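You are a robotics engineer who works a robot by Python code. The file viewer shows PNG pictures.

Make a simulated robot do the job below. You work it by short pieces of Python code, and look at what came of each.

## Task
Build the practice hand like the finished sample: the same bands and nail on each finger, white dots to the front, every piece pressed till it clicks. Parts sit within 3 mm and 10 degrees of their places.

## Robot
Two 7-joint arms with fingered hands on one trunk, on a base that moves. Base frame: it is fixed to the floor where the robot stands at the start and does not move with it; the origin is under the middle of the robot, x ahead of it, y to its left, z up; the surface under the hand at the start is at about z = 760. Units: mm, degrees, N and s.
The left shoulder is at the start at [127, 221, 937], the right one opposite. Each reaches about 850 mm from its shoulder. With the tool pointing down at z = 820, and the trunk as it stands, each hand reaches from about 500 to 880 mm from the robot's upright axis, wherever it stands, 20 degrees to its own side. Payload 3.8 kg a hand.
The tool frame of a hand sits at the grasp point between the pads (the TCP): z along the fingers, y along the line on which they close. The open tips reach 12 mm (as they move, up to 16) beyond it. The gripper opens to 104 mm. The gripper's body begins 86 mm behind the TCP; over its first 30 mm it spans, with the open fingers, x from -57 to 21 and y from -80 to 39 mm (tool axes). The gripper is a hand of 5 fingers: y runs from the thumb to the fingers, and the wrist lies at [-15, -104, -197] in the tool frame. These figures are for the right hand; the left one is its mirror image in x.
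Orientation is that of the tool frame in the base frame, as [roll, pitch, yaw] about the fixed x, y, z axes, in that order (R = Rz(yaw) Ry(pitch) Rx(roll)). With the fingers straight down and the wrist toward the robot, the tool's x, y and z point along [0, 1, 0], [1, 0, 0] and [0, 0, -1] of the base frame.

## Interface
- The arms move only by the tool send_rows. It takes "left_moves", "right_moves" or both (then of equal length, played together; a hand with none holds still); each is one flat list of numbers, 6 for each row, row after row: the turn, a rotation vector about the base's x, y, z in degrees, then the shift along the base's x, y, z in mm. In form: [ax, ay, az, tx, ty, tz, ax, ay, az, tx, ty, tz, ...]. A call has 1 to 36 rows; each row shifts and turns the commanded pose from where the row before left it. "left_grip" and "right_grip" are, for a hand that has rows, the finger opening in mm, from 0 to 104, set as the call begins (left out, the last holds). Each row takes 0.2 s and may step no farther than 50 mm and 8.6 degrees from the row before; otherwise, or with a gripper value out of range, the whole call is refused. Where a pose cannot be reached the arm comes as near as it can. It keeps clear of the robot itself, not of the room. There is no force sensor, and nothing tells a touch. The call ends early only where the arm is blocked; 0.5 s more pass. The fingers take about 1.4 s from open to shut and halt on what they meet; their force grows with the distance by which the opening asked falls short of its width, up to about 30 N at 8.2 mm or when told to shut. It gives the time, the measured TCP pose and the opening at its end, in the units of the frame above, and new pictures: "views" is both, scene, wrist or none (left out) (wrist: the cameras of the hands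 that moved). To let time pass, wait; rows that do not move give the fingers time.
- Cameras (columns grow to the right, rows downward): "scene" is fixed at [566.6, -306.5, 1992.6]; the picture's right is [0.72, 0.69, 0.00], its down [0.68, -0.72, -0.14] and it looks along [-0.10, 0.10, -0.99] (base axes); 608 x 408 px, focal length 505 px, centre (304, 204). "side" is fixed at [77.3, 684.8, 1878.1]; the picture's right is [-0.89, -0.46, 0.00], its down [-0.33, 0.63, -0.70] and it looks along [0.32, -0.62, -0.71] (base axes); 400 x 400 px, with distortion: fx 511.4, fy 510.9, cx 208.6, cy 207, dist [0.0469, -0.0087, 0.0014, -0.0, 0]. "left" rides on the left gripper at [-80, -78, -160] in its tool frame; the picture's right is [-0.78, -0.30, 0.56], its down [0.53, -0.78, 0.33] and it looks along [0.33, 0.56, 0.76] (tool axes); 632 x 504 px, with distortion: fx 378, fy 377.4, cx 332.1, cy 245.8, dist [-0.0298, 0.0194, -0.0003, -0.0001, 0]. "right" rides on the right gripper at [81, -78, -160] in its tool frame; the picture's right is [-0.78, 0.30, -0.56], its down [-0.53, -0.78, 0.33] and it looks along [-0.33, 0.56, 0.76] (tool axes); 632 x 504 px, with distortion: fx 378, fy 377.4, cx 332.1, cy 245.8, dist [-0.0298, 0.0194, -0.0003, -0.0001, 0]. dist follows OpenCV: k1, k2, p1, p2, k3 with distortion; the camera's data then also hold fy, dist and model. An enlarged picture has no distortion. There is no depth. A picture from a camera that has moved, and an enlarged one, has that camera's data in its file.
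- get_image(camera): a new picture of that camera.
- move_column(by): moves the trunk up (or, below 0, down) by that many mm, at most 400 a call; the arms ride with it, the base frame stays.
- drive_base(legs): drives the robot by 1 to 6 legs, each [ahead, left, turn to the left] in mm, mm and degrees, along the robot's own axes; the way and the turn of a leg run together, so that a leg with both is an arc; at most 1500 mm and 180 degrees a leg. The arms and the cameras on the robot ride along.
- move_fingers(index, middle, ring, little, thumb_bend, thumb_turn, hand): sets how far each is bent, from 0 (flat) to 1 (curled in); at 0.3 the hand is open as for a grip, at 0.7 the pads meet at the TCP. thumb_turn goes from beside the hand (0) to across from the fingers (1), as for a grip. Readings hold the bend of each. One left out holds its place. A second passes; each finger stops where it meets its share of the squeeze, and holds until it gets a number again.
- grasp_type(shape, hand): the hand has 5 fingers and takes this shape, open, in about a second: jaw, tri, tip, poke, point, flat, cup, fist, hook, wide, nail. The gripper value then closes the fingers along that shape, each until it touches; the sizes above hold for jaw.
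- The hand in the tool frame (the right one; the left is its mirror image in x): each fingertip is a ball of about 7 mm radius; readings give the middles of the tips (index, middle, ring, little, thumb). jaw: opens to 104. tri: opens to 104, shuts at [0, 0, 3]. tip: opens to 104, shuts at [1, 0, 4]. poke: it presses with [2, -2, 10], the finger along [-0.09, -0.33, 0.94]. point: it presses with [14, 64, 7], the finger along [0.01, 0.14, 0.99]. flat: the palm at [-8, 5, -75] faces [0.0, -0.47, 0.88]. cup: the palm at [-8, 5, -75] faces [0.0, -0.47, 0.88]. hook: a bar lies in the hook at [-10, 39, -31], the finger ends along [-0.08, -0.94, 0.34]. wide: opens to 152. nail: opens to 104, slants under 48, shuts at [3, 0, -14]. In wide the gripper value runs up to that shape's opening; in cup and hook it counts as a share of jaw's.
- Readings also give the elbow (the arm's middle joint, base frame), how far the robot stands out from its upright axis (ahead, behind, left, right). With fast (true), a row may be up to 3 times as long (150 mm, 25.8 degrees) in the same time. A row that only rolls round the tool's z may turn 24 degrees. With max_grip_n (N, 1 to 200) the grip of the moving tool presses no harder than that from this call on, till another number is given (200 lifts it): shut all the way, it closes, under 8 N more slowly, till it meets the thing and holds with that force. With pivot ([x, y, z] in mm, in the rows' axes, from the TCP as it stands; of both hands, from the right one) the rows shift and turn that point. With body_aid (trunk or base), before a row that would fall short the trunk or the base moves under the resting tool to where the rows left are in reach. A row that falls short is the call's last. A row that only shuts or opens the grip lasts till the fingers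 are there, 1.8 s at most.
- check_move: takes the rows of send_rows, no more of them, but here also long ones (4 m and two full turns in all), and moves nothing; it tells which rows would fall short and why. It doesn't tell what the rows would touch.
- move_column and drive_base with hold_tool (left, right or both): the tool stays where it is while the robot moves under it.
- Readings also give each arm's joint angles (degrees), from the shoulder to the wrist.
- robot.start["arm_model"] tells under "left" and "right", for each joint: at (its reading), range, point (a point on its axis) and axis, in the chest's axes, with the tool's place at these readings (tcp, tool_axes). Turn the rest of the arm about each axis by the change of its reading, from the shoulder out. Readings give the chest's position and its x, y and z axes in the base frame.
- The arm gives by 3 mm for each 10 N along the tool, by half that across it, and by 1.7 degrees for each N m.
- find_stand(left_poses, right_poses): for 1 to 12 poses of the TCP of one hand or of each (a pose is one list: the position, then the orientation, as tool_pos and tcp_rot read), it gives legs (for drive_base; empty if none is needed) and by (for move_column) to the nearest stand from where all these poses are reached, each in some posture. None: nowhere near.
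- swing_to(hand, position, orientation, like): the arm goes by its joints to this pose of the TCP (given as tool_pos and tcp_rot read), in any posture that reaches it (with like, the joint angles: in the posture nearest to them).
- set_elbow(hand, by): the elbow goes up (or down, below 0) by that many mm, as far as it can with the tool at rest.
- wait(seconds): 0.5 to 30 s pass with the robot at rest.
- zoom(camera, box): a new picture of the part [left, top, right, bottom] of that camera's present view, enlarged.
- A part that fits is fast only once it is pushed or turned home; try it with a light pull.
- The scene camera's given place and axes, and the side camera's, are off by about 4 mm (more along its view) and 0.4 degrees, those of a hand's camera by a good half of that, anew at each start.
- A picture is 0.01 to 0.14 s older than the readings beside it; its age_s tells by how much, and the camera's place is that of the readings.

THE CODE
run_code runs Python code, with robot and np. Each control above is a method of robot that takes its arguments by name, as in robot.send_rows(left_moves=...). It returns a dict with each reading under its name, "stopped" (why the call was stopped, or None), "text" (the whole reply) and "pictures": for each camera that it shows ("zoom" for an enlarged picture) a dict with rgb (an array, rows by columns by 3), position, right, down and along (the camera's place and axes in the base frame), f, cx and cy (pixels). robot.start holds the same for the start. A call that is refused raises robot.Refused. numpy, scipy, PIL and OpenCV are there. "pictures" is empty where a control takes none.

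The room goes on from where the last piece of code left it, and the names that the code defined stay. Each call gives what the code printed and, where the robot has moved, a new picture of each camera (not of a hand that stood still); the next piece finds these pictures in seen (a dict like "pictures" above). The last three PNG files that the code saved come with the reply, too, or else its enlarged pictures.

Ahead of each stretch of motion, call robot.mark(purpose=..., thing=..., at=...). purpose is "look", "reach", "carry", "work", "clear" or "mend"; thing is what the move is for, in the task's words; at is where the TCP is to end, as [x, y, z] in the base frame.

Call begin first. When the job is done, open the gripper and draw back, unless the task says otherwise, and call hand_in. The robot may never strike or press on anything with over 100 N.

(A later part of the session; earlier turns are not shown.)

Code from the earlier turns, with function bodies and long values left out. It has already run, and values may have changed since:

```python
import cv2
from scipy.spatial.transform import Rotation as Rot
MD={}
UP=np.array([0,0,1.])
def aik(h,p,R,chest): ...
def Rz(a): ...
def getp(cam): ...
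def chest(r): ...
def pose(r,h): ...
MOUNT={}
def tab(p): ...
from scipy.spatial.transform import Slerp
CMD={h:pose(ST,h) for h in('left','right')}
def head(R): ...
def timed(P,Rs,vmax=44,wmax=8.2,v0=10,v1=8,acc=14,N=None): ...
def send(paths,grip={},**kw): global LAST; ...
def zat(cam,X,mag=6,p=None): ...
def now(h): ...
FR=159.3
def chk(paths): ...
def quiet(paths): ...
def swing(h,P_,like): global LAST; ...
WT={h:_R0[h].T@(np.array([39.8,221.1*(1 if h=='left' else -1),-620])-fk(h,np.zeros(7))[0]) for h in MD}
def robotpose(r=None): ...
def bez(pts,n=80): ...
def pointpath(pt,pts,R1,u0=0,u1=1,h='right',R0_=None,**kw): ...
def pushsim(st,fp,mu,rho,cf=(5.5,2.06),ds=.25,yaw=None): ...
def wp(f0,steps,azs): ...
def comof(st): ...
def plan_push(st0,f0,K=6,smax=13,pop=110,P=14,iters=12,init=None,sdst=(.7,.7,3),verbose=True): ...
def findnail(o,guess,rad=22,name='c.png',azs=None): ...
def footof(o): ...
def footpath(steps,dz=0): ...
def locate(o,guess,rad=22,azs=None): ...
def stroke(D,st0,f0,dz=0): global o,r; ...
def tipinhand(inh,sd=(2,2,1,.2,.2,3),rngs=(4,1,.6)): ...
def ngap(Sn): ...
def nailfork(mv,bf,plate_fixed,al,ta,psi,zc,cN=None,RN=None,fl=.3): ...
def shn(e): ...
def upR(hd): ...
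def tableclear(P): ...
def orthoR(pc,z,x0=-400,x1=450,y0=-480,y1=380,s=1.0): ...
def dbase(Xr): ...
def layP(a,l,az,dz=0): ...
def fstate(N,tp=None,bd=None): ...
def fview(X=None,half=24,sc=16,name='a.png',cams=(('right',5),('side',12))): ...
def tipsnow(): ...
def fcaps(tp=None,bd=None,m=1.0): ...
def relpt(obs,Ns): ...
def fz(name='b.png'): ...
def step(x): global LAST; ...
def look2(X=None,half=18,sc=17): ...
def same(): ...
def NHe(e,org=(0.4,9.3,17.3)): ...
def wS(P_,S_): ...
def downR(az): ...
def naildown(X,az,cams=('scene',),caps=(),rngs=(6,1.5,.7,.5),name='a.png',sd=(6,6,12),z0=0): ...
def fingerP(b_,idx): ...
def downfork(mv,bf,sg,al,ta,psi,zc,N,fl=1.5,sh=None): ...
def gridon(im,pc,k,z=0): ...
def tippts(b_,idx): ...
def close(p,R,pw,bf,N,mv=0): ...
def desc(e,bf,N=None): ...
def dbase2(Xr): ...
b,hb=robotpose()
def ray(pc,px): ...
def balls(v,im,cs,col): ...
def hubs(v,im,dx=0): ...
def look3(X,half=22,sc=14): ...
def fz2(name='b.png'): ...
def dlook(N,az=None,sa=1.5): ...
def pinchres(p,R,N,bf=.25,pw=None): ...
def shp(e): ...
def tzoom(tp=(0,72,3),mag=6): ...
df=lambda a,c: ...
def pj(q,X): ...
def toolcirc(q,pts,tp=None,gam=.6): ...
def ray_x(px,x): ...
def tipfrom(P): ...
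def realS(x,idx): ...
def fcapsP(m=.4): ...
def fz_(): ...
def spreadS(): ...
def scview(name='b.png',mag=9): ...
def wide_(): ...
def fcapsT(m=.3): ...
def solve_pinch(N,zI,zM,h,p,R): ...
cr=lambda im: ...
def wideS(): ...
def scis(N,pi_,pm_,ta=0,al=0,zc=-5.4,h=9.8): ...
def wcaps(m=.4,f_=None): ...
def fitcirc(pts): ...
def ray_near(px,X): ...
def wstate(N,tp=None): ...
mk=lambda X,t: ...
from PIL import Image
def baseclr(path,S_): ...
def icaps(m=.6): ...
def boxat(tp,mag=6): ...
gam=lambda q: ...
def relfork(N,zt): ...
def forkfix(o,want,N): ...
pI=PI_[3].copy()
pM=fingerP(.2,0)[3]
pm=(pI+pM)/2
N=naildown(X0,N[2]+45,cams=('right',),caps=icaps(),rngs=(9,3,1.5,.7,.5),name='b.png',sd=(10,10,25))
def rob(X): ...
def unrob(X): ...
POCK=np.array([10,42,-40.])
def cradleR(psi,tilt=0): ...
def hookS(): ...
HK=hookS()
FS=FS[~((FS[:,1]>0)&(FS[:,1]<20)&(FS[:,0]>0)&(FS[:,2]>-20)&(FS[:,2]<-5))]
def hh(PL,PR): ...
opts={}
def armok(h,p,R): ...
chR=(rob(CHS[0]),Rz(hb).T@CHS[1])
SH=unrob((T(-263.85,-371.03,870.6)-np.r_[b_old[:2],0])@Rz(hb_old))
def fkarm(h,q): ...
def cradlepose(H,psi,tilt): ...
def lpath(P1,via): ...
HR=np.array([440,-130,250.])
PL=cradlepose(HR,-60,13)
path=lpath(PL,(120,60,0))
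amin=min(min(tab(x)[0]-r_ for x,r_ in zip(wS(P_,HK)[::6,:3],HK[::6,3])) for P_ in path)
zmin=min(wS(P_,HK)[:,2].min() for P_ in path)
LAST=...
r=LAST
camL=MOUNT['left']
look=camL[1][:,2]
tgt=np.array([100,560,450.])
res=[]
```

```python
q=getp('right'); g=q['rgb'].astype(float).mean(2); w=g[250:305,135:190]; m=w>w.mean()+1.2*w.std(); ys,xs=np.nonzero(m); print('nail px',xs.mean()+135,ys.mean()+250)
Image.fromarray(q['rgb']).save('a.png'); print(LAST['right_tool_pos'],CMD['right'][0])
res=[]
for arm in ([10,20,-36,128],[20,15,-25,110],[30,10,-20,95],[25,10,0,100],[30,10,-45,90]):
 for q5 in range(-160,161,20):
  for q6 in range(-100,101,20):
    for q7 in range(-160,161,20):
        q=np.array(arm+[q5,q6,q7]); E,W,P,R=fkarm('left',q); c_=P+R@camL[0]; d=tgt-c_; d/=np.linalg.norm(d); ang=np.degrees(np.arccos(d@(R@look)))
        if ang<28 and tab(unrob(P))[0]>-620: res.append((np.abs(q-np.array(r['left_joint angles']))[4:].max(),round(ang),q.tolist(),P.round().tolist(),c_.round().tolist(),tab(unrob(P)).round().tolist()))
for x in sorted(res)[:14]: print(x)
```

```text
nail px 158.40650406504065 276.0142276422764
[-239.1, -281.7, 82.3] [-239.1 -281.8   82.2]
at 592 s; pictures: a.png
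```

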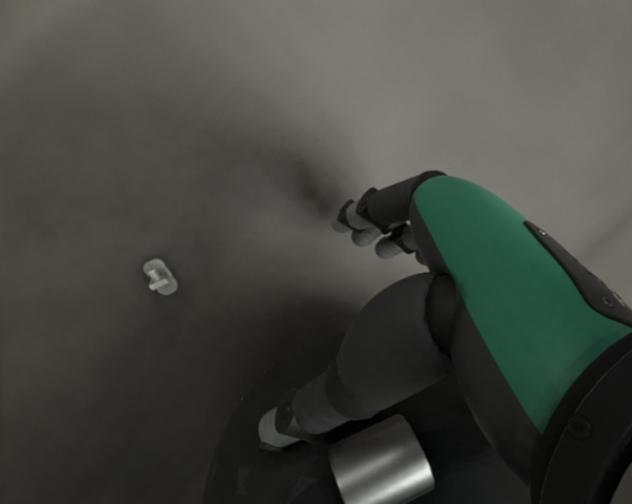

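```python
tgt=np.array([120,560,100.]); res=[]
for arm in ([10,20,-36,128],[20,15,-36,115],[30,12,-45,100],[35,10,-65,100],[45,8,-80,85]):
 for q5 in range(-160,161,10):
  for q6 in range(-100,101,10):
    for q7 in range(-160,161,20):
        q=np.array(arm+[q5,q6,q7]); E,W,P,R=fkarm('left',q); c_=P+R@camL[0]; d=tgt-c_; d/=np.linalg.norm(d); ang=np.degrees(np.arccos(d@(R@look)))
        if ang<25 and tab(unrob(P))[0]>-610 and P[0]>280: res.append((np.abs(q-np.array(r['left_joint angles']))[4:].max(),round(ang),q.tolist(),P.round().tolist(),E.round().tolist(),tab(unrob(P)).round().tolist(),round(np.degrees(Rot.from_matrix(R@cradleR(-60,13).T).magnitude()))))
print(len(res))
for x in sorted(res)[:8]: print(x)
for x in sorted(res,key=lambda x:x[-1])[:8]: print(x)
o=aik('left',HR-cradleR(-60,13)@POCK,cradleR(-60,13),chR); Q,E,Ec=o
for i in range(0,72,2):
    for k in (0,1):
        m=np.minimum(Q[k,i]-MD['left']['lo'],MD['left']['hi']-Q[k,i]).min()
        if m>0: print(k,Q[k,i].round(),E[i].round(),tab(unrob(E[i])).round(),round(m))
```

```text
0
0 [ 19. -18.  -7.  56.  79. -37.  53.] [131. 123. 592.] [-449. -625.  592.] 5
1 [  19.  -18.   -7.   56. -101.   37. -127.] [131. 123. 592.] [-449. -625.  592.] 5
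0 [ 20. -13. -15.  56.  88. -32.  54.] [134. 142. 586.] [-467. -634.  586.] 10
1 [  20.  -13.  -15.   56.  -92.   32. -126.] [134. 142. 586.] [-467. -634.  586.] 10
0 [ 22.  -9. -23.  56.  97. -28.  54.] [140. 161. 581.] [-486. -640.  581.] 14
1 [  22.   -9.  -23.   56.  -83.   28. -126.] [140. 161. 581.] [-486. -640.  581.] 14
0 [ 24.  -4. -32.  56. 108. -24.  52.] [150. 180. 578.] [-506. -643.  578.] 19
1 [  24.   -4.  -32.   56.  -72.   24. -128.] [150. 180. 578.] [-506. -643.  578.] 19
0 [ 27.  -0. -40.  56. 121. -20.  46.] [162. 196. 576.] [-527. -643.  576.] 23
1 [  27.   -0.  -40.   56.  -59.   20. -134.] [162. 196. 576.] [-527. -643.  576.] 23
0 [ 31.   3. -49.  56. 139. -16.  37.] [176. 211. 576.] [-547. -639.  576.] 25
1 [  31.    3.  -49.   56.  -41.   16. -143.] [176. 211. 576.] [-547. -639.  576.] 26
0 [ 35.   6. -58.  56. 163. -14.  22.] [193. 223. 577.] [-567. -633.  577.] 1
1 [  35.    6.  -58.   56.  -17.   14. -158.] [193. 223. 577.] [-567. -633.  577.] 14
0 [  44.   10.  -77.   56. -146.  -15.  -13.] [231. 239. 585.] [-601. -611.  585.] 18
1 [ 44.  10. -77.  56.  34.  15. 167.] [231. 239. 585.] [-601. -611.  585.] 5
0 [  49.   11.  -87.   56. -126.  -18.  -24.] [250. 241. 591.] [-615. -597.  591.] 34
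1 [ 49.  11. -87.  56.  54.  18. 156.] [250. 241. 591.] [-615. -597.  591.] 16
0 [  54.   10.  -96.   56. -111.  -22.  -30.] [270. 241. 598.] [-625. -580.  598.] 33
1 [ 54.  10. -96.  56.  69.  22. 150.] [270. 241. 598.] [-625. -580.  598.] 22
0 [  59.    9. -106.   56. -100.  -27.  -33.] [288. 237. 607.] [-633. -563.  607.] 32
1 [  59.    9. -106.   56.   80.   27.  147.] [288. 237. 607.] [-633. -563.  607.] 25
0 [  64.    8. -115.   56.  -90.  -31.  -33.] [305. 230. 615.] [-637. -545.  615.] 31
1 [  64.    8. -115.   56.   90.   31.  147.] [305. 230. 615.] [-637. -545.  615.] 25
0 [  68.    5. -124.   56.  -82.  -35.  -33.] [321. 220. 625.] [-638. -526.  625.] 23
1 [  68.    5. -124.   56.   98.   35.  147.] [321. 220. 625.] [-638. -526.  625.] 23
0 [  72.    2. -133.   56.  -74.  -40.  -31.] [334. 207. 634.] [-635. -508.  634.] 14
1 [  72.    2. -133.   56.  106.   40.  149.] [334. 207. 634.] [-635. -508.  634.] 14
0 [  75.   -1. -142.   56.  -67.  -44.  -29.] [344. 191. 644.] [-628. -491.  644.] 5
1 [  75.   -1. -142.   56.  113.   44.  151.] [344. 191. 644.] [-628. -491.  644.] 5
at 592 s; pictures: none, as the robot has not moved
```

```python
q0=np.array(LAST['left_joint angles']); q1=np.array([27.,0,-40,56,121,-20,46])
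for t in np.linspace(0,1,9):
    q=q0+(q1-q0)*t; E,W,P,R=fkarm('left',q); d=R@look
    print(round(t,2),'elbow',E.round(),'tcp',P.round(),'a',tab(unrob(P))[0].round(),'cam',(P+R@camL[0]).round(),'bearing',round(np.degrees(np.arctan2(d[1],d[0]))),'from vertical',round(np.degrees(np.arccos(-d[2]))))
```

```text
0.0 elbow [113. 356. 613.] tcp [373.  18. 478.] a -503.0 cam [267.  -5. 639.] bearing -3 from vertical 39
0.12 elbow [117. 337. 604.] tcp [351. -27. 436.] a -453.0 cam [287. -21. 620.] bearing -22 from vertical 28
0.25 elbow [122. 319. 595.] tcp [334. -71. 413.] a -408.0 cam [316. -31. 602.] bearing -55 from vertical 23
0.38 elbow [127. 299. 588.] tcp [ 330. -109.  403.] a -374.0 cam [352. -33. 581.] bearing -85 from vertical 29
0.5 elbow [133. 279. 583.] tcp [ 342. -140.  400.] a -356.0 cam [391. -28. 552.] bearing -97 from vertical 39
0.62 elbow [139. 259. 579.] tcp [ 369. -160.  394.] a -355.0 cam [427. -16. 511.] bearing -99 from vertical 50
0.75 elbow [146. 239. 576.] tcp [ 405. -168.  378.] a -369.0 cam [452.   3. 460.] bearing -95 from vertical 60
0.88 elbow [153. 219. 575.] tcp [ 439. -162.  345.] a -394.0 cam [459.  24. 400.] bearing -89 from vertical 66
1.0 elbow [160. 198. 576.] tcp [ 461. -145.  297.] a -420.0 cam [446.  44. 338.] bearing -81 from vertical 68
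at 592 s; pictures: none, as the robot has not moved
```

```python
robot.mark(purpose='mend',thing='white nail',at=[float(v) for v in PL[0]])
r=swing('left',PL,q1); print(r['left_fingertips'],r['left_bend'],rob(r['left_elbow']))
```

```text
Traceback (most recent call last):
  File "code488", line 2, in <module>
    r=swing('left',PL,q1); print(r['left_fingertips'],r['left_bend'],rob(r['left_elbow']))
  File "code84", line 7, in swing
    r=robot.swing_to(hand=h,position=[float(x) for x in P_[0]],orientation=[float(x) for x in Rot.from_matrix(P_[1]).as_euler('xyz',degrees=True)],like=[float(x) for x in like]); LAST=r; CMD[h]=P_
Refused: it found no way there; nothing moved
at 592 s; pictures: scene, side
```

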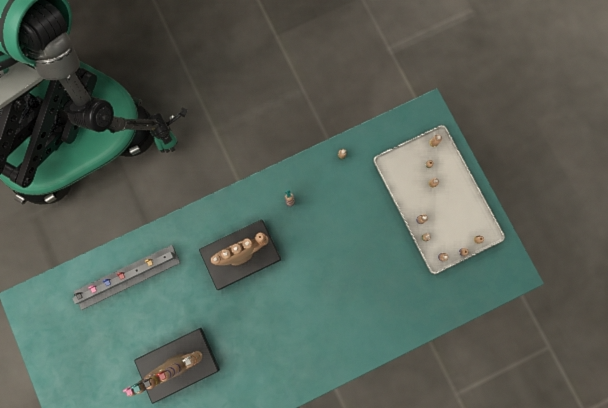

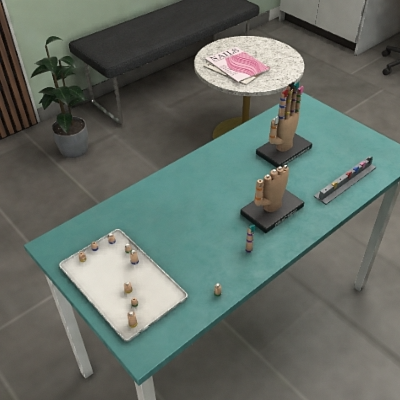

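```python
def qpose(h,q):
    E,W,P,R=fkarm(h,q); return unrob(P),Rz(hb)@R
for t in (.75,.5,.3):
    q=q0+(q1-q0)*t; P_=qpose('left',q)
    try:
        robot.mark(purpose='mend',thing='white nail',at=[float(v) for v in P_[0]])
        r=swing('left',P_,q); print('ok',t,rob(r['left_elbow']),r['left_fingertips']); break
    except robot.Refused as e: print(t,e)
```

```text
left t 596.1 tab [-370.29 -234.    376.2 ] head 103.0 err [-0.98  0.43 -1.67] rot [ 0.28 -0.04  0.01] open 39.9 q [ 26.  10. -44.  76.  94. -31.  39.] chest z 888.5
ok 0.75 [154.07 247.09 574.7 ] [[-7.7, 32.9, -16.2], [10.3, 36.3, -9.9], [29.0, 30.8, -15.6], [46.3, 21.7, -30.3], [-48.4, 48.6, -41.4]]
at 596 s; pictures: scene, left, side
```

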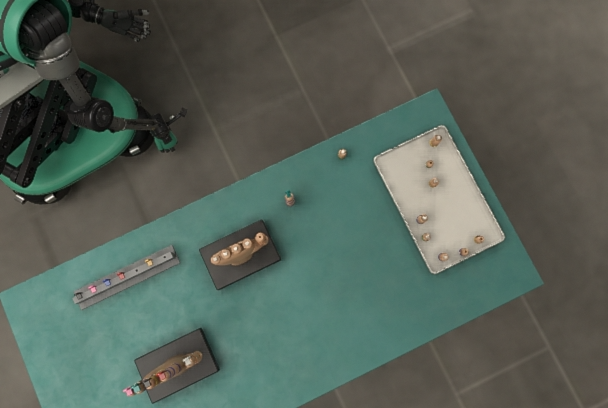

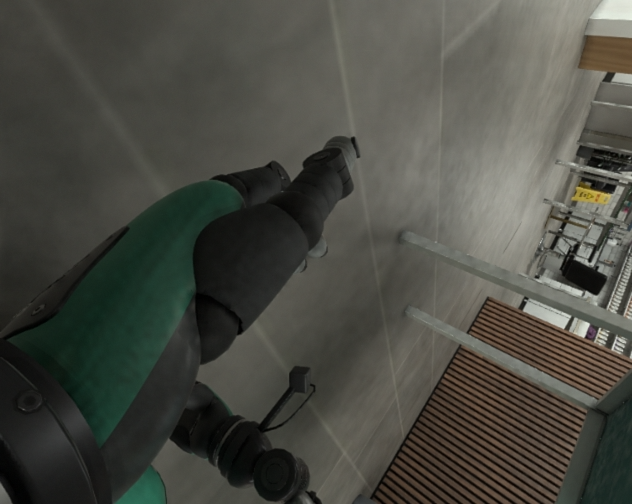

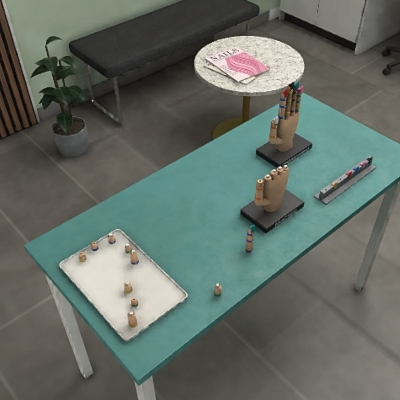

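```python
res=[]
for x in (400,430,460,490):
 for y in (-160,-130,-100):
  for z in (250,275,300):
   for psi in (-45,-60):
    R=cradleR(psi,13); o=aik('left',np.array([x,y,z])-R@POCK,R,chR)
    if o is None: continue
    Q,E,Ec=o
    for i in range(72):
        a_=tab(unrob(E[i]))[0]; m=np.minimum(Q[0,i]-MD['left']['lo'],MD['left']['hi']-Q[0,i]).min()
        if m>12 and a_>-585 and E[i][1]>238 and E[i][0]>120: res.append((round(np.linalg.norm([x-250,y+275,z])),(x,y,z),psi,Q[0,i].round().tolist(),E[i].round().tolist(),round(a_)))
for x in sorted(res)[:14]: print(x)
```

```text
(340, (400, -100, 250), -60, [24.0, 10.0, -50.0, 65.0, 143.0, -15.0, 33.0], [143.0, 245.0, 577.0], -556)
(340, (400, -100, 250), -45, [25.0, 10.0, -60.0, 65.0, -129.0, -18.0, -43.0], [144.0, 242.0, 576.0], -554)
(340, (400, -100, 250), -45, [28.0, 11.0, -65.0, 65.0, -120.0, -20.0, -48.0], [155.0, 248.0, 577.0], -565)
(340, (400, -100, 250), -45, [31.0, 12.0, -69.0, 65.0, -113.0, -23.0, -51.0], [166.0, 253.0, 577.0], -575)
(345, (400, -130, 275), -60, [26.0, 10.0, -55.0, 70.0, 148.0, -8.0, 32.0], [149.0, 246.0, 576.0], -560)
(345, (400, -130, 275), -45, [28.0, 10.0, -66.0, 69.0, -104.0, -19.0, -65.0], [154.0, 240.0, 576.0], -558)
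(345, (400, -130, 275), -45, [31.0, 11.0, -70.0, 69.0, -99.0, -22.0, -66.0], [166.0, 245.0, 576.0], -569)
(345, (400, -130, 275), -45, [33.0, 12.0, -75.0, 69.0, -94.0, -25.0, -67.0], [178.0, 249.0, 577.0], -579)
(354, (430, -100, 250), -60, [30.0, 10.0, -54.0, 62.0, 150.0, -15.0, 32.0], [172.0, 245.0, 577.0], -573)
(354, (430, -100, 250), -45, [31.0, 10.0, -64.0, 62.0, -122.0, -19.0, -44.0], [173.0, 242.0, 576.0], -570)
(354, (430, -100, 250), -45, [34.0, 11.0, -69.0, 62.0, -115.0, -21.0, -47.0], [183.0, 246.0, 578.0], -580)
(355, (400, -160, 300), -60, [31.0, 11.0, -65.0, 74.0, -118.0, -3.0, -55.0], [172.0, 249.0, 577.0], -576)
(355, (400, -160, 300), -45, [37.0, 10.0, -80.0, 73.0, -79.0, -28.0, -79.0], [193.0, 240.0, 578.0], -581)
(359, (400, -100, 275), -60, [20.0, 11.0, -45.0, 74.0, 119.0, -14.0, 54.0], [122.0, 251.0, 579.0], -549)
at 596 s; pictures: none, as the robot has not moved
```

```python
HR=np.array([405,-105,260.]); PL=cradlepose(HR,-60,13)
robot.mark(purpose='mend',thing='white nail',at=[float(v) for v in PL[0]])
r=swing('left',PL,[24,10,-49,68,135,-15,39]); print(r['left_fingertips'],rob(r['left_elbow']))
CHS=chest(r); print('chest',rob(CHS[0]))
N=naildown(N[0],N[2],cams=('right',),caps=(),rngs=(8,3,1.5,.7,.5),name='b.png',sd=(10,10,10))
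b,hb=robotpose(r); print(rob(N[0]),tab(SH),tab(CHS[0]+CHS[1]@[39.6,-221.1,0]))
```

```text
left t 598.3 tab [-418.56 -239.51  308.7 ] head 65.1 err [-1.   -0.18 -1.22] rot [ 0.14 -0.17  0.3 ] open 39.9 q [ 23.   8. -47.  67. 132. -15.  42.] chest z 889.0
[[-7.7, 32.9, -16.2], [10.3, 36.3, -9.9], [29.0, 30.8, -15.6], [46.3, 21.7, -30.3], [-48.4, 48.6, -41.4]] [136.15 238.09 576.1 ]
chest [122.45  -1.82 889.  ]
('right',) nail [-195.01 -298.58    9.8 ] top end az (table) -108.9
[ 250.5  -268.18    9.8 ] [-177.66 -411.34  870.6 ] [-181.22 -405.49  868.61]
at 599 s; pictures: scene, left, side, b.png
```

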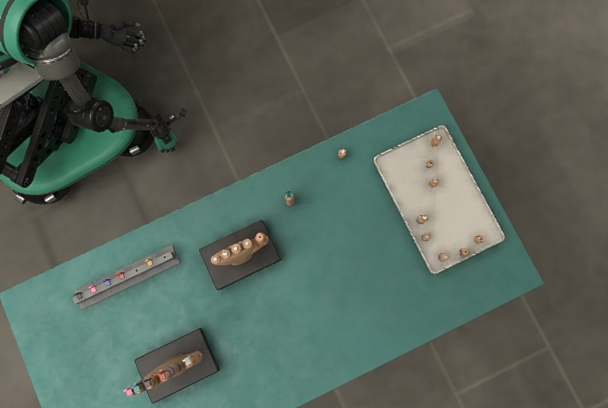

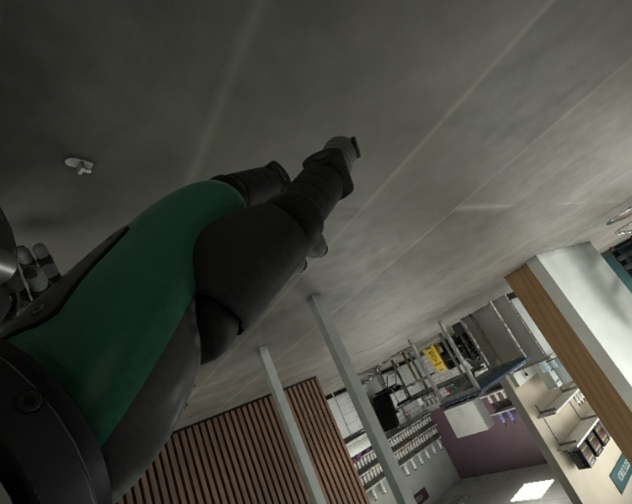

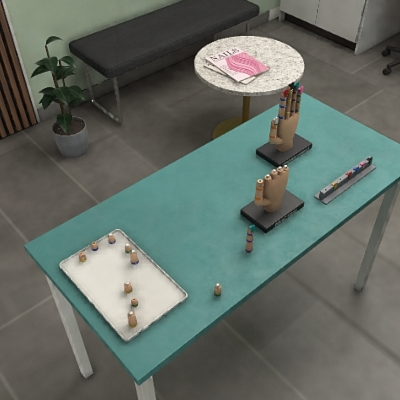

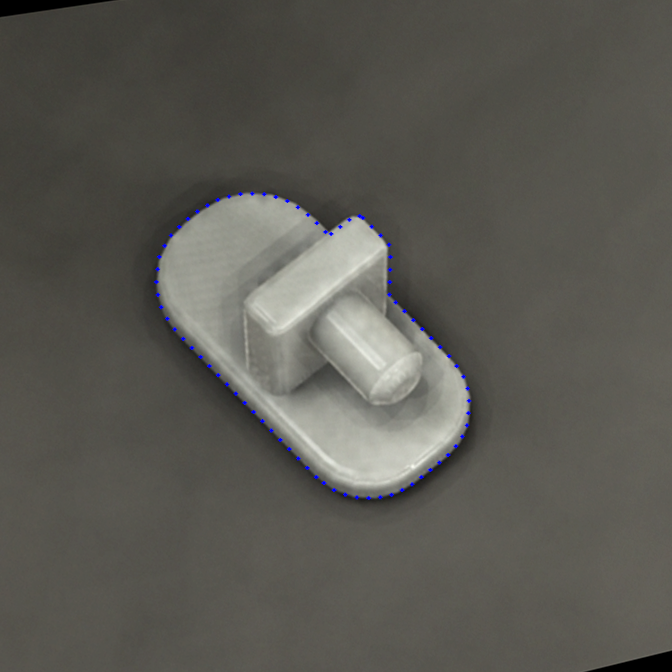

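```python
N27=N; PLm=pose(LAST,'left'); hb=float(np.degrees(np.arctan2(-CHS[1][0,1],CHS[1][1,1]))); b=CHS[0]*[1,1,0]-Rz(hb)@[118.5,-1,0]; Rb=Rz(hb); print(tab(b),hb+180-FR)
SH=CHS[0]+CHS[1]@[39.6,-221.1,0]; SH[2]=870.6; chR=(rob(CHS[0]),Rz(hb).T@CHS[1])
for ta in (-6,-4,-2,0):
  for al in (6,7.5):
    p1,R1=scis(N,pI,pM,ta,al,2.2,11.5); e=solve_pinch(N,2.0,2.6,10.8,p1,R1); opts[ta,al]=e
    print(ta,al,'head',round(head(e['R']),1),'D',round(np.linalg.norm(e['p']+e['R']@WT['right']-SH),1),'base',baseclr([(e['p'],e['R'])],FS),shp(e)[:125])
E3=opts[-2,7.5]; NP_=E3['R'].T@(N[0]+N[1]@[0,0,2.5]-E3['p']); print('nail in tool',NP_)
Hw=PLm[0]+PLm[1]@POCK; best=[]
for yaw in (-30,-15,0,15,30):
  for tp in (-10,0,10,20,30):
    for tr in (-15,0,15):
      for dz in (14,18):
        RR=Rz(yaw)@E3['R']; ax=np.cross(UP,RR[:,1]); ax/=np.linalg.norm(ax); RR=Rot.from_rotvec(ax*np.radians(tp)).as_matrix()@Rot.from_rotvec(np.cross(UP,ax)*np.radians(tr)).as_matrix()@RR
        PR=(Hw+UP*dz-RR@NP_,RR); c_=hh(PLm,PR); ang=np.degrees(Rot.from_matrix(RR@E3['R'].T).magnitude()); best.append((min(c_[0],12)-ang*.12,round(c_[0],1),round(ang),yaw,tp,tr,dz,c_[1].tolist(),c_[2].tolist(),PR))
best.sort(key=lambda x:-x[0])
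for x in best[:8]: print(x[1:-1])
```

```text
[-274.81 -658.1     0.  ] 125.20186595412923
-6 6 head 18.1 D 625.0 base [30] g0 -0.0 bc 0.192 cf [-3.4 -5.4  0.1] cm [-1.   5.4  2.6] parts 20.0/2.0 cone 18/18 h 13.5/10.8 balls [ -3.7 -13.4   2.6] [-1.
-6 7.5 head 18.7 D 622.0 base [28] g0 0.0 bc 0.192 cf [-3.9 -5.4  0.1] cm [-1.   5.4  2.6] parts 20.0/2.0 cone 19/19 h 14.2/10.8 balls [ -4.4 -13.4   2.6] [-1. 
-4 6 head 19.3 D 622.6 base [25] g0 -0.0 bc 0.192 cf [ 1.5 -5.4  2.7] cm [-1.   5.4  2.6] parts 20.0/2.0 cone 13/13 h 13.5/10.8 balls [ -3.7 -13.4   2.7] [-1.
-4 7.5 head 19.9 D 619.6 base [24] g0 -0.0 bc 0.192 cf [-4.  -5.4  0.3] cm [-1.   5.4  2.6] parts 20.0/2.0 cone 19/19 h 14.2/10.8 balls [ -4.4 -13.4   2.7] [-1.
-2 6 head 20.4 D 620.6 base [21] g0 0.0 bc 0.192 cf [ 1.5 -5.4  2.6] cm [-1.   5.4  2.6] parts 20.0/2.0 cone 13/13 h 13.5/10.8 balls [ -3.7 -13.4   2.9] [-1. 
-2 7.5 head 21.0 D 617.6 base [19] g0 -0.0 bc 0.192 cf [-4.  -5.4  0.4] cm [-1.   5.4  2.6] parts 20.0/2.0 cone 19/19 h 14.2/10.8 balls [ -4.4 -13.4   2.9] [-1.
0 6 head 21.4 D 619.0 base [17] g0 0.0 bc 0.192 cf [ 1.5 -5.4  2.6] cm [-1.   5.4  2.6] parts 20.0/2.0 cone 13/13 h 13.5/10.8 balls [ -3.7 -13.4   3. ] [-1. 
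0 7.5 head 22.1 D 616.0 base [15] g0 -0.0 bc 0.192 cf [-4.1 -5.4  0.5] cm [-1.   5.4  2.6] parts 20.0/2.0 cone 18/19 h 14.1/10.8 balls [ -4.3 -13.4   3. ] [-1.
nail in tool [-1.87 70.56  3.8 ]
(np.float64(11.3), 15, 0, 0, 15, 18, [29.0, 36.0, -15.0], [-11.0, 75.0, -8.0])
(np.float64(11.0), 18, -15, 10, 0, 18, [29.0, 36.0, -15.0], [-11.0, 75.0, -14.0])
(np.float64(8.6), 10, 0, 10, 0, 18, [29.0, 36.0, -15.0], [-11.0, 75.0, -11.0])
(np.float64(9.5), 23, -15, 10, 15, 18, [29.0, 36.0, -15.0], [-11.0, 75.0, -14.0])
(np.float64(8.6), 15, 0, 0, 15, 14, [29.0, 36.0, -15.0], [-11.0, 75.0, -11.0])
(np.float64(11.0), 36, -30, 20, 0, 18, [-10.0, 36.0, -15.0], [6.0, 59.0, 3.0])
(np.float64(9.0), 21, -15, 0, 15, 18, [-10.0, 36.0, -15.0], [6.0, 57.0, -1.0])
(np.float64(8.4), 18, 0, 10, 15, 18, [29.0, 36.0, -15.0], [-11.0, 75.0, -11.0])
at 599 s; pictures: none, as the robot has not moved
```

```python
FS=np.r_[FS,[[-24,-22,-33,7.5],[-25,-10,-22,9],[-33,-20,-34,7.5]]]
PRh=best[0][-1]; print(hh(PLm,PRh))
offc=np.array([0,0,-2.3]); py=N[1][:,1]
tgt=E3['p']-py*2.0+UP*9.5-offc
Xe=tgt+E3['R']@pm; X0=CMD['right'][0]+CMD['right'][1]@pm
out=Rz(hb)@np.array([.5,-.86,0])
path=pointpath(pm,[(X0+Xe)/2+out*35+UP*25,Xe+UP*30,Xe],E3['R'],u1=.8,vmax=22,wmax=5); print(len(path),chk({'right':path}),baseclr(path,FS),[round(wS(P_,FS)[:,2].min()) for P_ in path])
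robot.mark(purpose='mend',thing='white nail',at=[float(v) for v in E3['p']])
r=robot.move_fingers(middle=.15,ring=.86,little=.85,thumb_bend=.7,hand='right'); LAST=r; print(r['right_fingertips'])
```

```text
(np.float64(11.262298300097534), array([ 29.,  36., -15.]), array([-11.,  75.,  -8.]))
8 True [17, 14, 11, 10, 13, 17, 20, 20] [37, 42, 45, 48, 48, 44, 35, 24]
[[6.8, 57.8, 3.2], [-10.8, 85.1, -3.2], [-27.1, 3.4, -6.4], [-41.3, 6.6, -9.4], [6.1, -9.0, 2.7]]
at 603 s; pictures: scene, right, side
```

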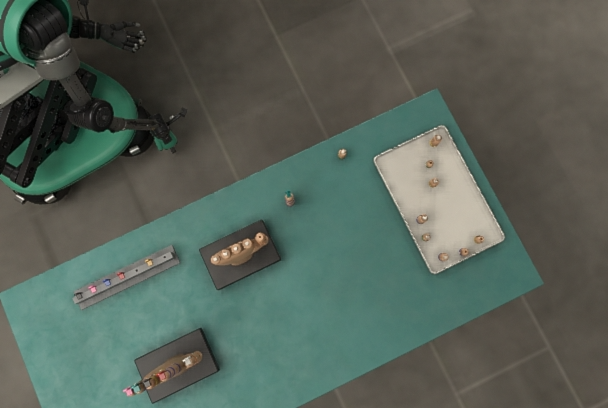

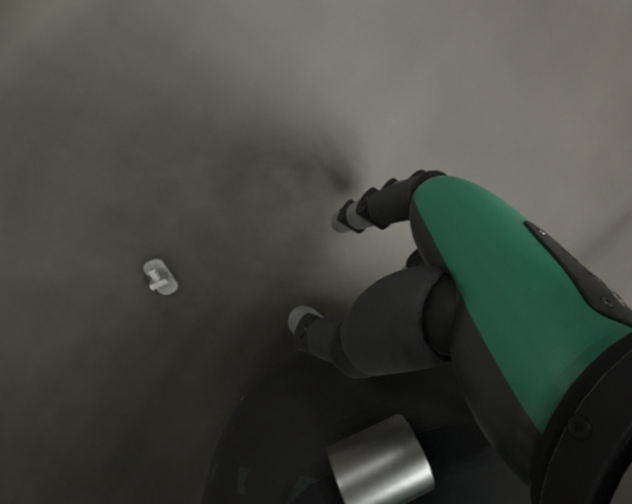

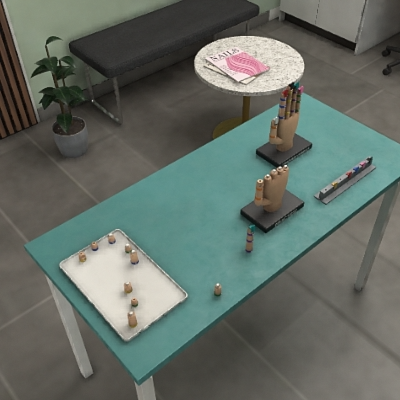

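```python
path=pointpath(pm,[(X0+Xe)/2+out*60+UP*25,Xe+UP*30,Xe],E3['R'],u1=.8,vmax=22,wmax=5); print(len(path),baseclr(path,FS))
if chk({'right':path}):
    r=send({'right':path},max_grip_n=3); print(r['right_fingertips'])
    N=naildown(N[0],N[2],cams=('right',),caps=icaps(),rngs=(3,1.5,.7,.5),name='b.png',sd=(6,6,.7))
    pn,Rn=now('right'); zt=CMD['right'][0][2]-2.2; cam=pn+Rn@MOUNT['right'][0]; Nc=(N[0]+(cam-N[0])*((pn[2]-zt)/(cam[2]-N[0][2])),N[1],N[2])
    print('dz',pn[2]-zt,shp(pinchres(pn-UP*9.5,Rn,Nc)))
    ql=zat('left',N[0]+UP*5,mag=6); Image.fromarray(gam(ql)[::-1,::-1]).resize((1264,1008),Image.BICUBIC).save('a.png')
```

```text
8 [18, 15, 15, 17, 20, 21, 21, 20]
right t 605.4 tab [-251.04 -318.18   62.5 ] head 20.8 err [ 0.94 -0.09 -0.76] rot [-0.19  0.05 -0.16] open 51.9 q [ 25.   7. -14.  39.  11. -45. 100.] chest z 889.1
[[6.8, 57.8, 3.2], [-10.8, 85.1, -3.2], [-25.5, -15.7, -22.7], [-39.6, 3.7, -11.5], [6.1, -9.0, 2.7]]
('right',) nail [-194.65 -295.77    9.8 ] top end az (table) -109.3
dz 3.2524931405722626 g0 -0.7 bc 0.193 cf [-4.1 -5.4  2.9] cm [-1.2  5.4  3.8] parts 20.0/2.0 cone 13/16 h 17.5/14.2 balls [ -4.5 -13.4   5.4] [-1.2 12.2  5.2]
at 605 s; pictures: scene, right, side, b.png, a.png
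```

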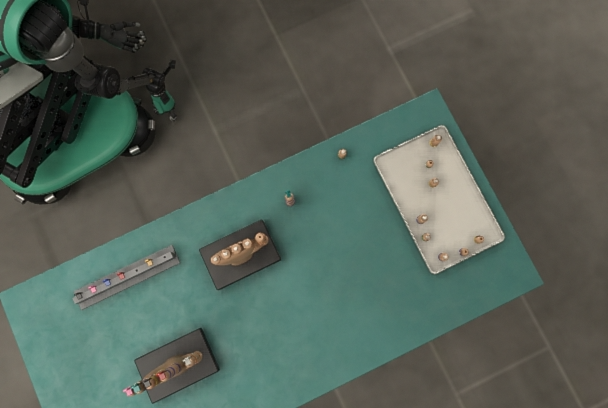

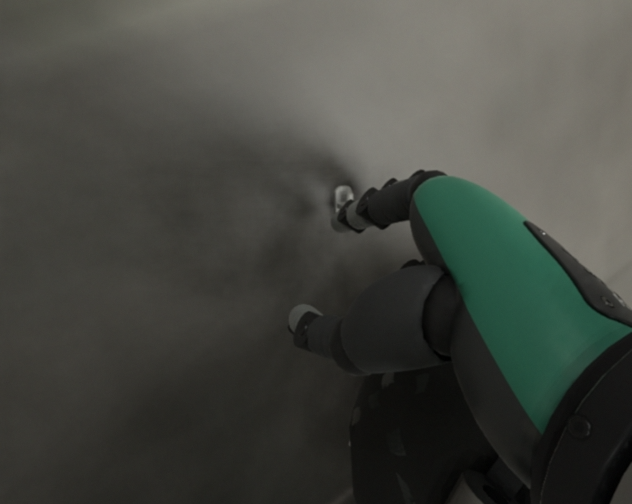

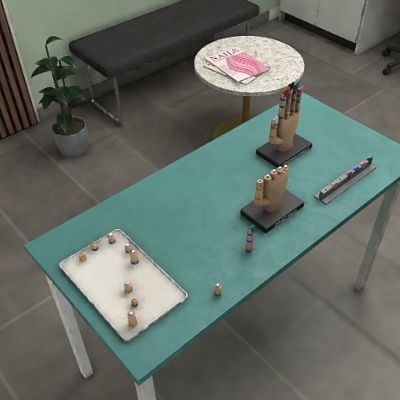

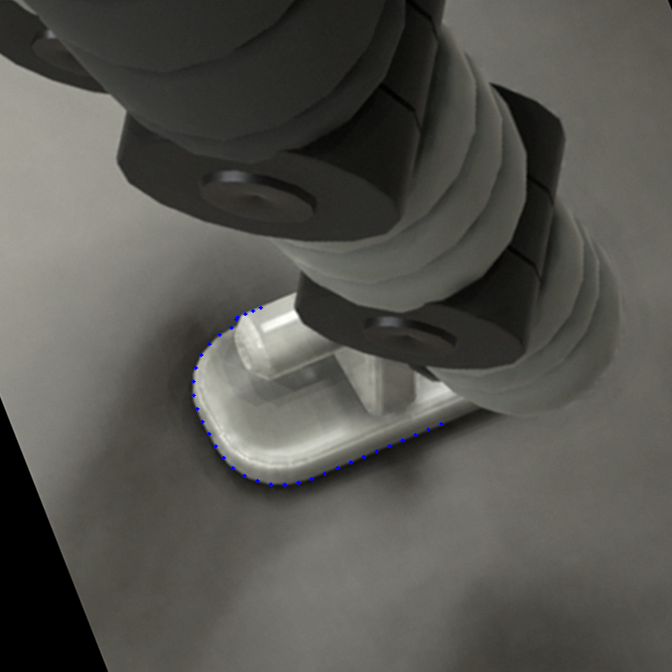

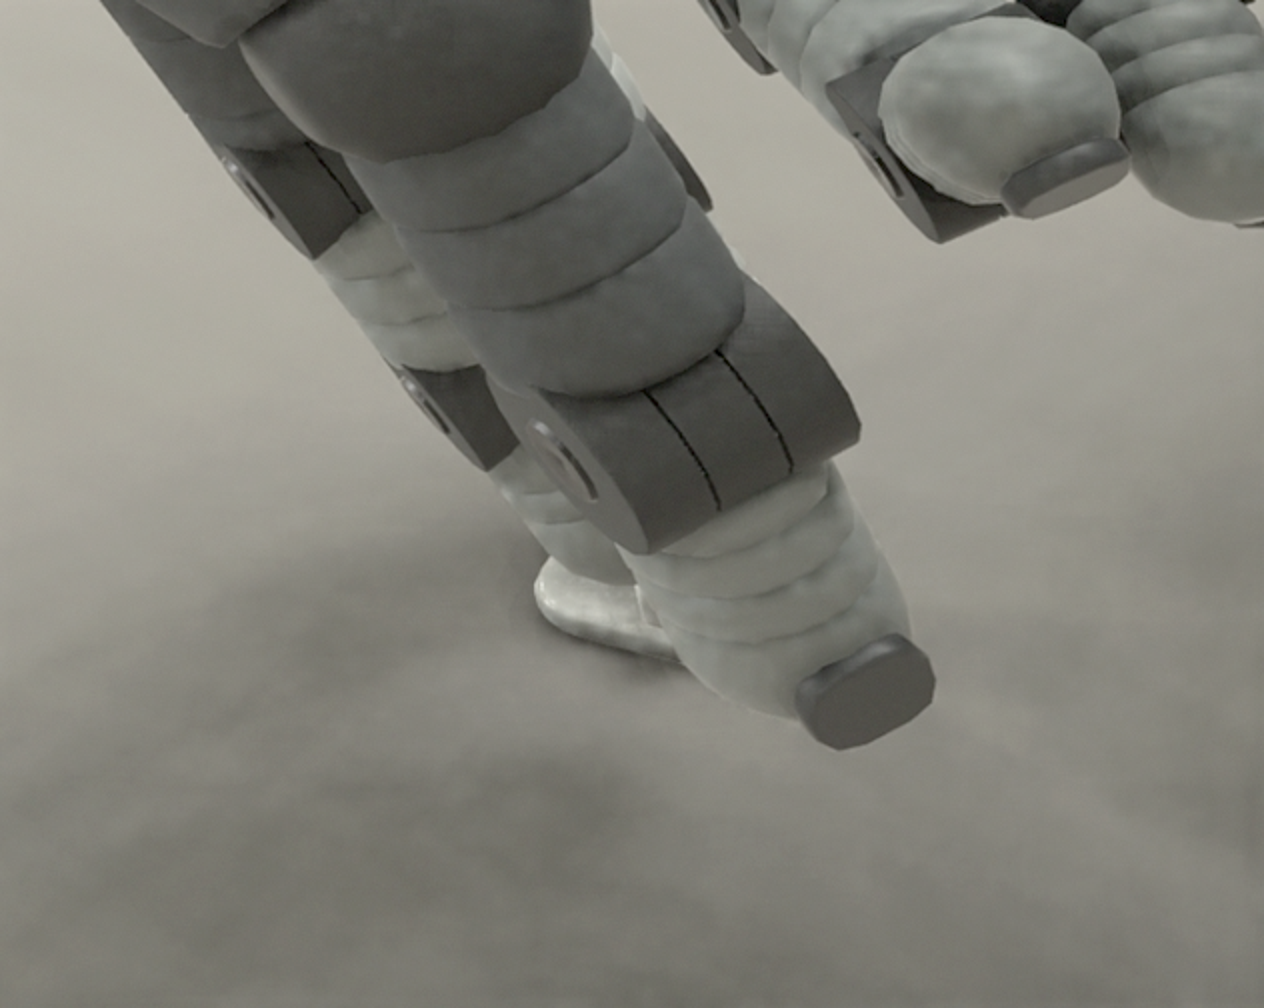

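```python
def forkstate(N,zoff,drop=0):
    pn,Rn=now('right'); zt=CMD['right'][0][2]+zoff; cam=pn+Rn@MOUNT['right'][0]; X=N[0]+(cam-N[0])*((pn[2]-zt)/(cam[2]-N[0][2])); Nc=(X,N[1],N[2])
    e=pinchres(pn-UP*drop,Rn,Nc); print('now-cmd z',round(pn[2]-CMD['right'][0][2],1),'read-cmd z',round(LAST['right_tool_pos'][2]-CMD['right'][0][2],1),'g0',round(e['g0'],1),'index',e['bi'].round(1),'middle',e['bm'].round(1),'h',round(9.8-e['bm'][0],1)); return e
e=forkstate(N,-.8,9.5)
py=N[1][:,1]; pz=N[1][:,2]; d=pz*(2.85-(e['bi'][2]+e['bm'][2])/2)+py*(e['g0']-1.8); print(N[1].T@d)
p0,R0_=CMD['right']; path=[(p0+d*.8-UP*1.5,R0_),(p0+d-UP*4.5,R0_),(p0+d-UP*7,R0_)]
r=send({'right':path})
N=naildown(N[0],N27[2],cams=('right',),caps=icaps(),rngs=(3,1.5,.7,.5),name='b.png',sd=(6,6,.3))
for zo in (-2.2,-.8): e=forkstate(N,zo)
FB=[304.00783406889957, 180.07488572746857, 409.34116740223294, 264.07488572746854]
Image.fromarray(gam(fz_())).resize((1264,1008),Image.BICUBIC).save('a.png')
```

```text
now-cmd z 1.1 read-cmd z -0.8 g0 0.1 index [ -5.9 -13.3   5. ] middle [-2.6 12.2  4.8] h 12.4
[ 0.   -1.68 -2.04]
right t 606.5 tab [-252.94 -314.83   55.9 ] head 20.8 err [-0.05  0.77 -0.36] rot [-0.19  0.05 -0.16] open 51.9 q [ 28.   6. -14.  32.  12. -42.  99.] chest z 889.0
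('right',) nail [-195.08 -296.43    9.8 ] top end az (table) -108.9
now-cmd z -0.3 read-cmd z -0.4 g0 1.9 index [ -6.9 -13.3   3.9] middle [-3.6 12.4  3.8] h 13.4
now-cmd z -0.3 read-cmd z -0.4 g0 2.8 index [ -8.3 -13.3   3.5] middle [-5.  12.3  3.5] h 14.8
at 606 s; pictures: scene, right, side, b.png, a.png
```

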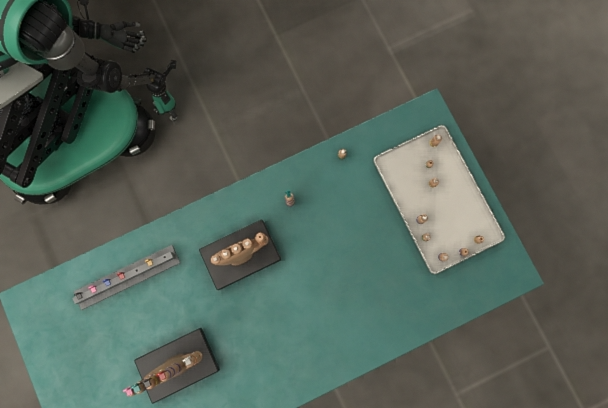

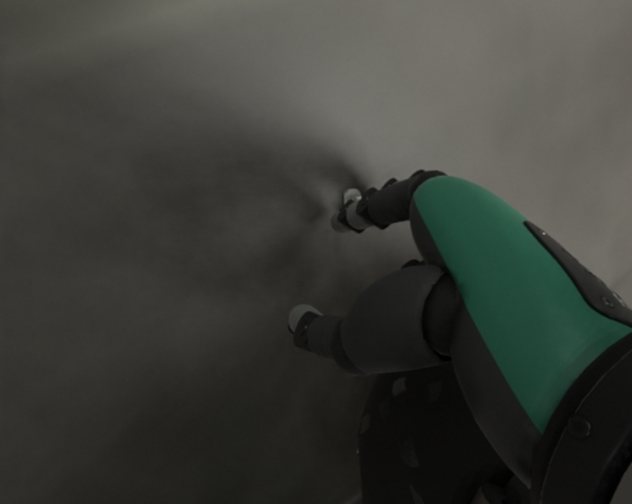

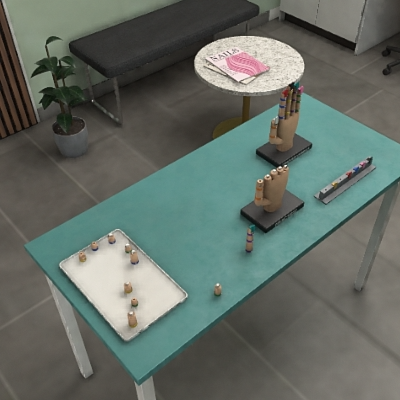

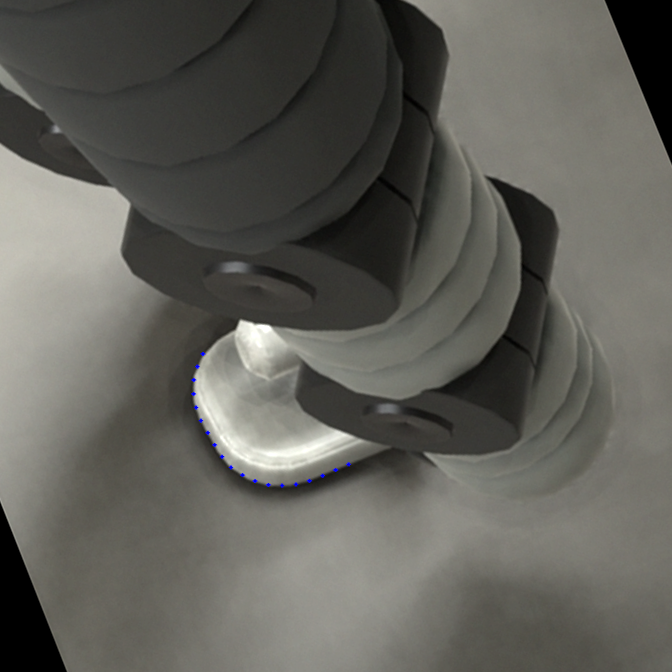

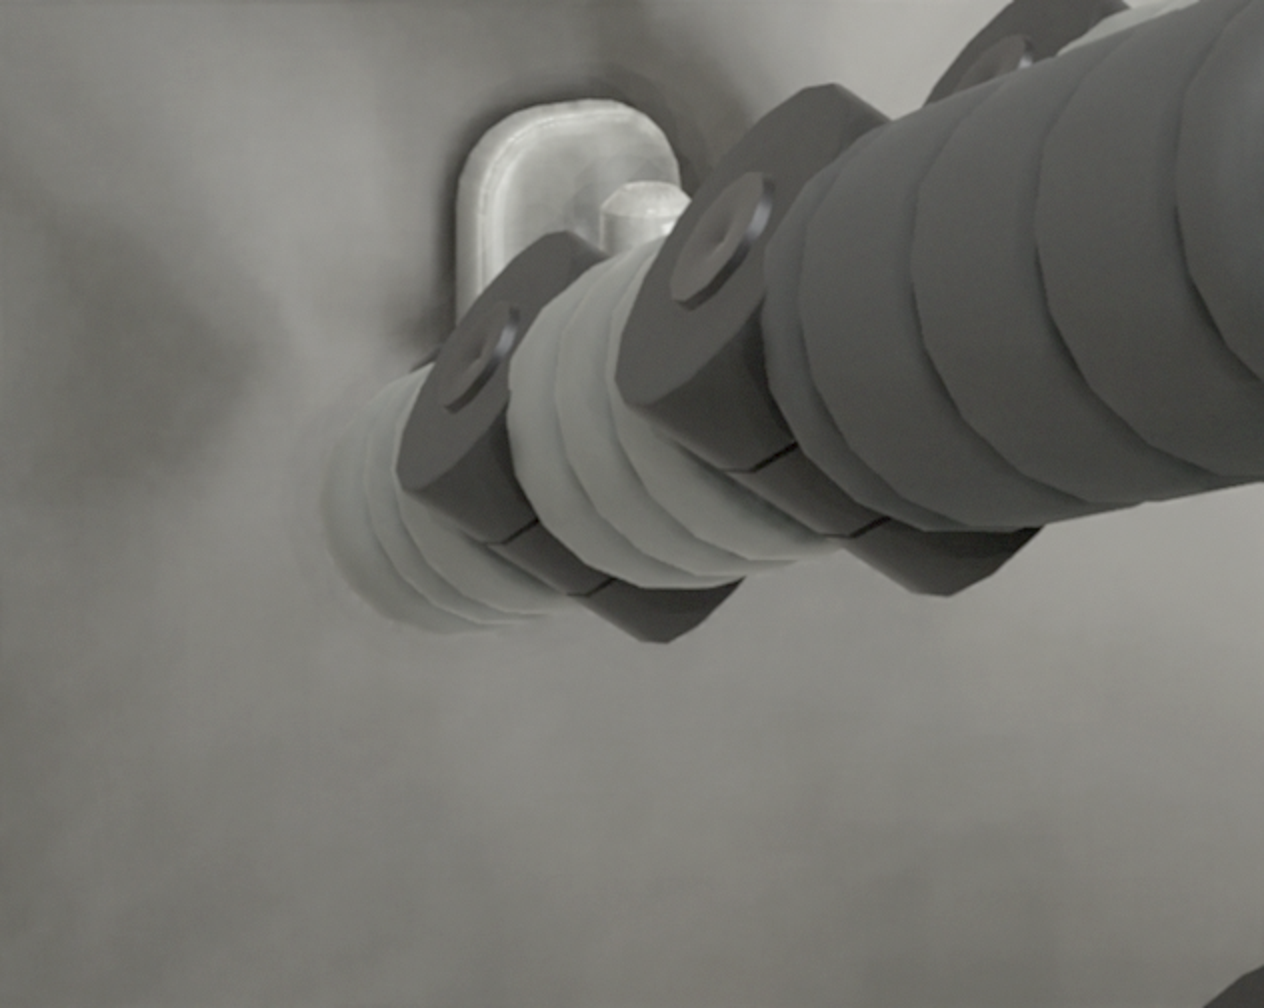

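```python
e=forkstate(N,-.2); d=py*(e['g0']-.4)+pz*(3.2-(e['bi'][2]+e['bm'][2])/2); dz=9.8-e['bm'][0]-11.1
p0,R0_=CMD['right']; path=[(p0+d*.4-UP*dz*.6,R0_),(p0+d*.8-UP*dz,R0_),(p0+d-UP*dz,R0_)]
r=send({'right':path}); print(r['right_fingertips'])
N=naildown(N[0],N27[2],cams=('right',),caps=icaps(),rngs=(3,1.5,.7,.5),name='b.png',sd=(6,6,.3))
e=forkstate(N,-.2)
im=gam(fz_()); cv2.line(im,(200,65),(350,65),(255,0,0),1); cv2.line(im,(222,80),(222,170),(255,0,0),1); cv2.line(im,(230,308),(330,308),(255,0,0),1); cv2.line(im,(158,200),(158,260),(255,0,0),1)
Image.fromarray(im).resize((1264,1008),Image.BICUBIC).save('a.png')
```

```text
now-cmd z -0.3 read-cmd z -0.4 g0 3.2 index [ -8.9 -13.3   3.3] middle [-5.7 12.2  3.4] h 15.5
right t 607.3 tab [-250.96 -316.97   51.1 ] head 20.8 err [-0.76 -0.57 -0.8 ] rot [-0.19  0.05 -0.16] open 51.9 q [ 30.   6. -14.  29.  12. -40.  98.] chest z 889.1
[[6.8, 57.8, 3.2], [-10.8, 85.1, -3.2], [-25.6, -16.8, -28.9], [-39.6, 3.7, -11.5], [6.1, -9.0, 2.7]]
('right',) nail [-194.31 -296.65    9.8 ] top end az (table) -109.0
now-cmd z 0.1 read-cmd z -0.8 g0 0.2 index [ -4.5 -13.4   3.7] middle [-1.2 12.3  3.5] h 11.0
at 607 s; pictures: scene, right, side, b.png, a.png
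```

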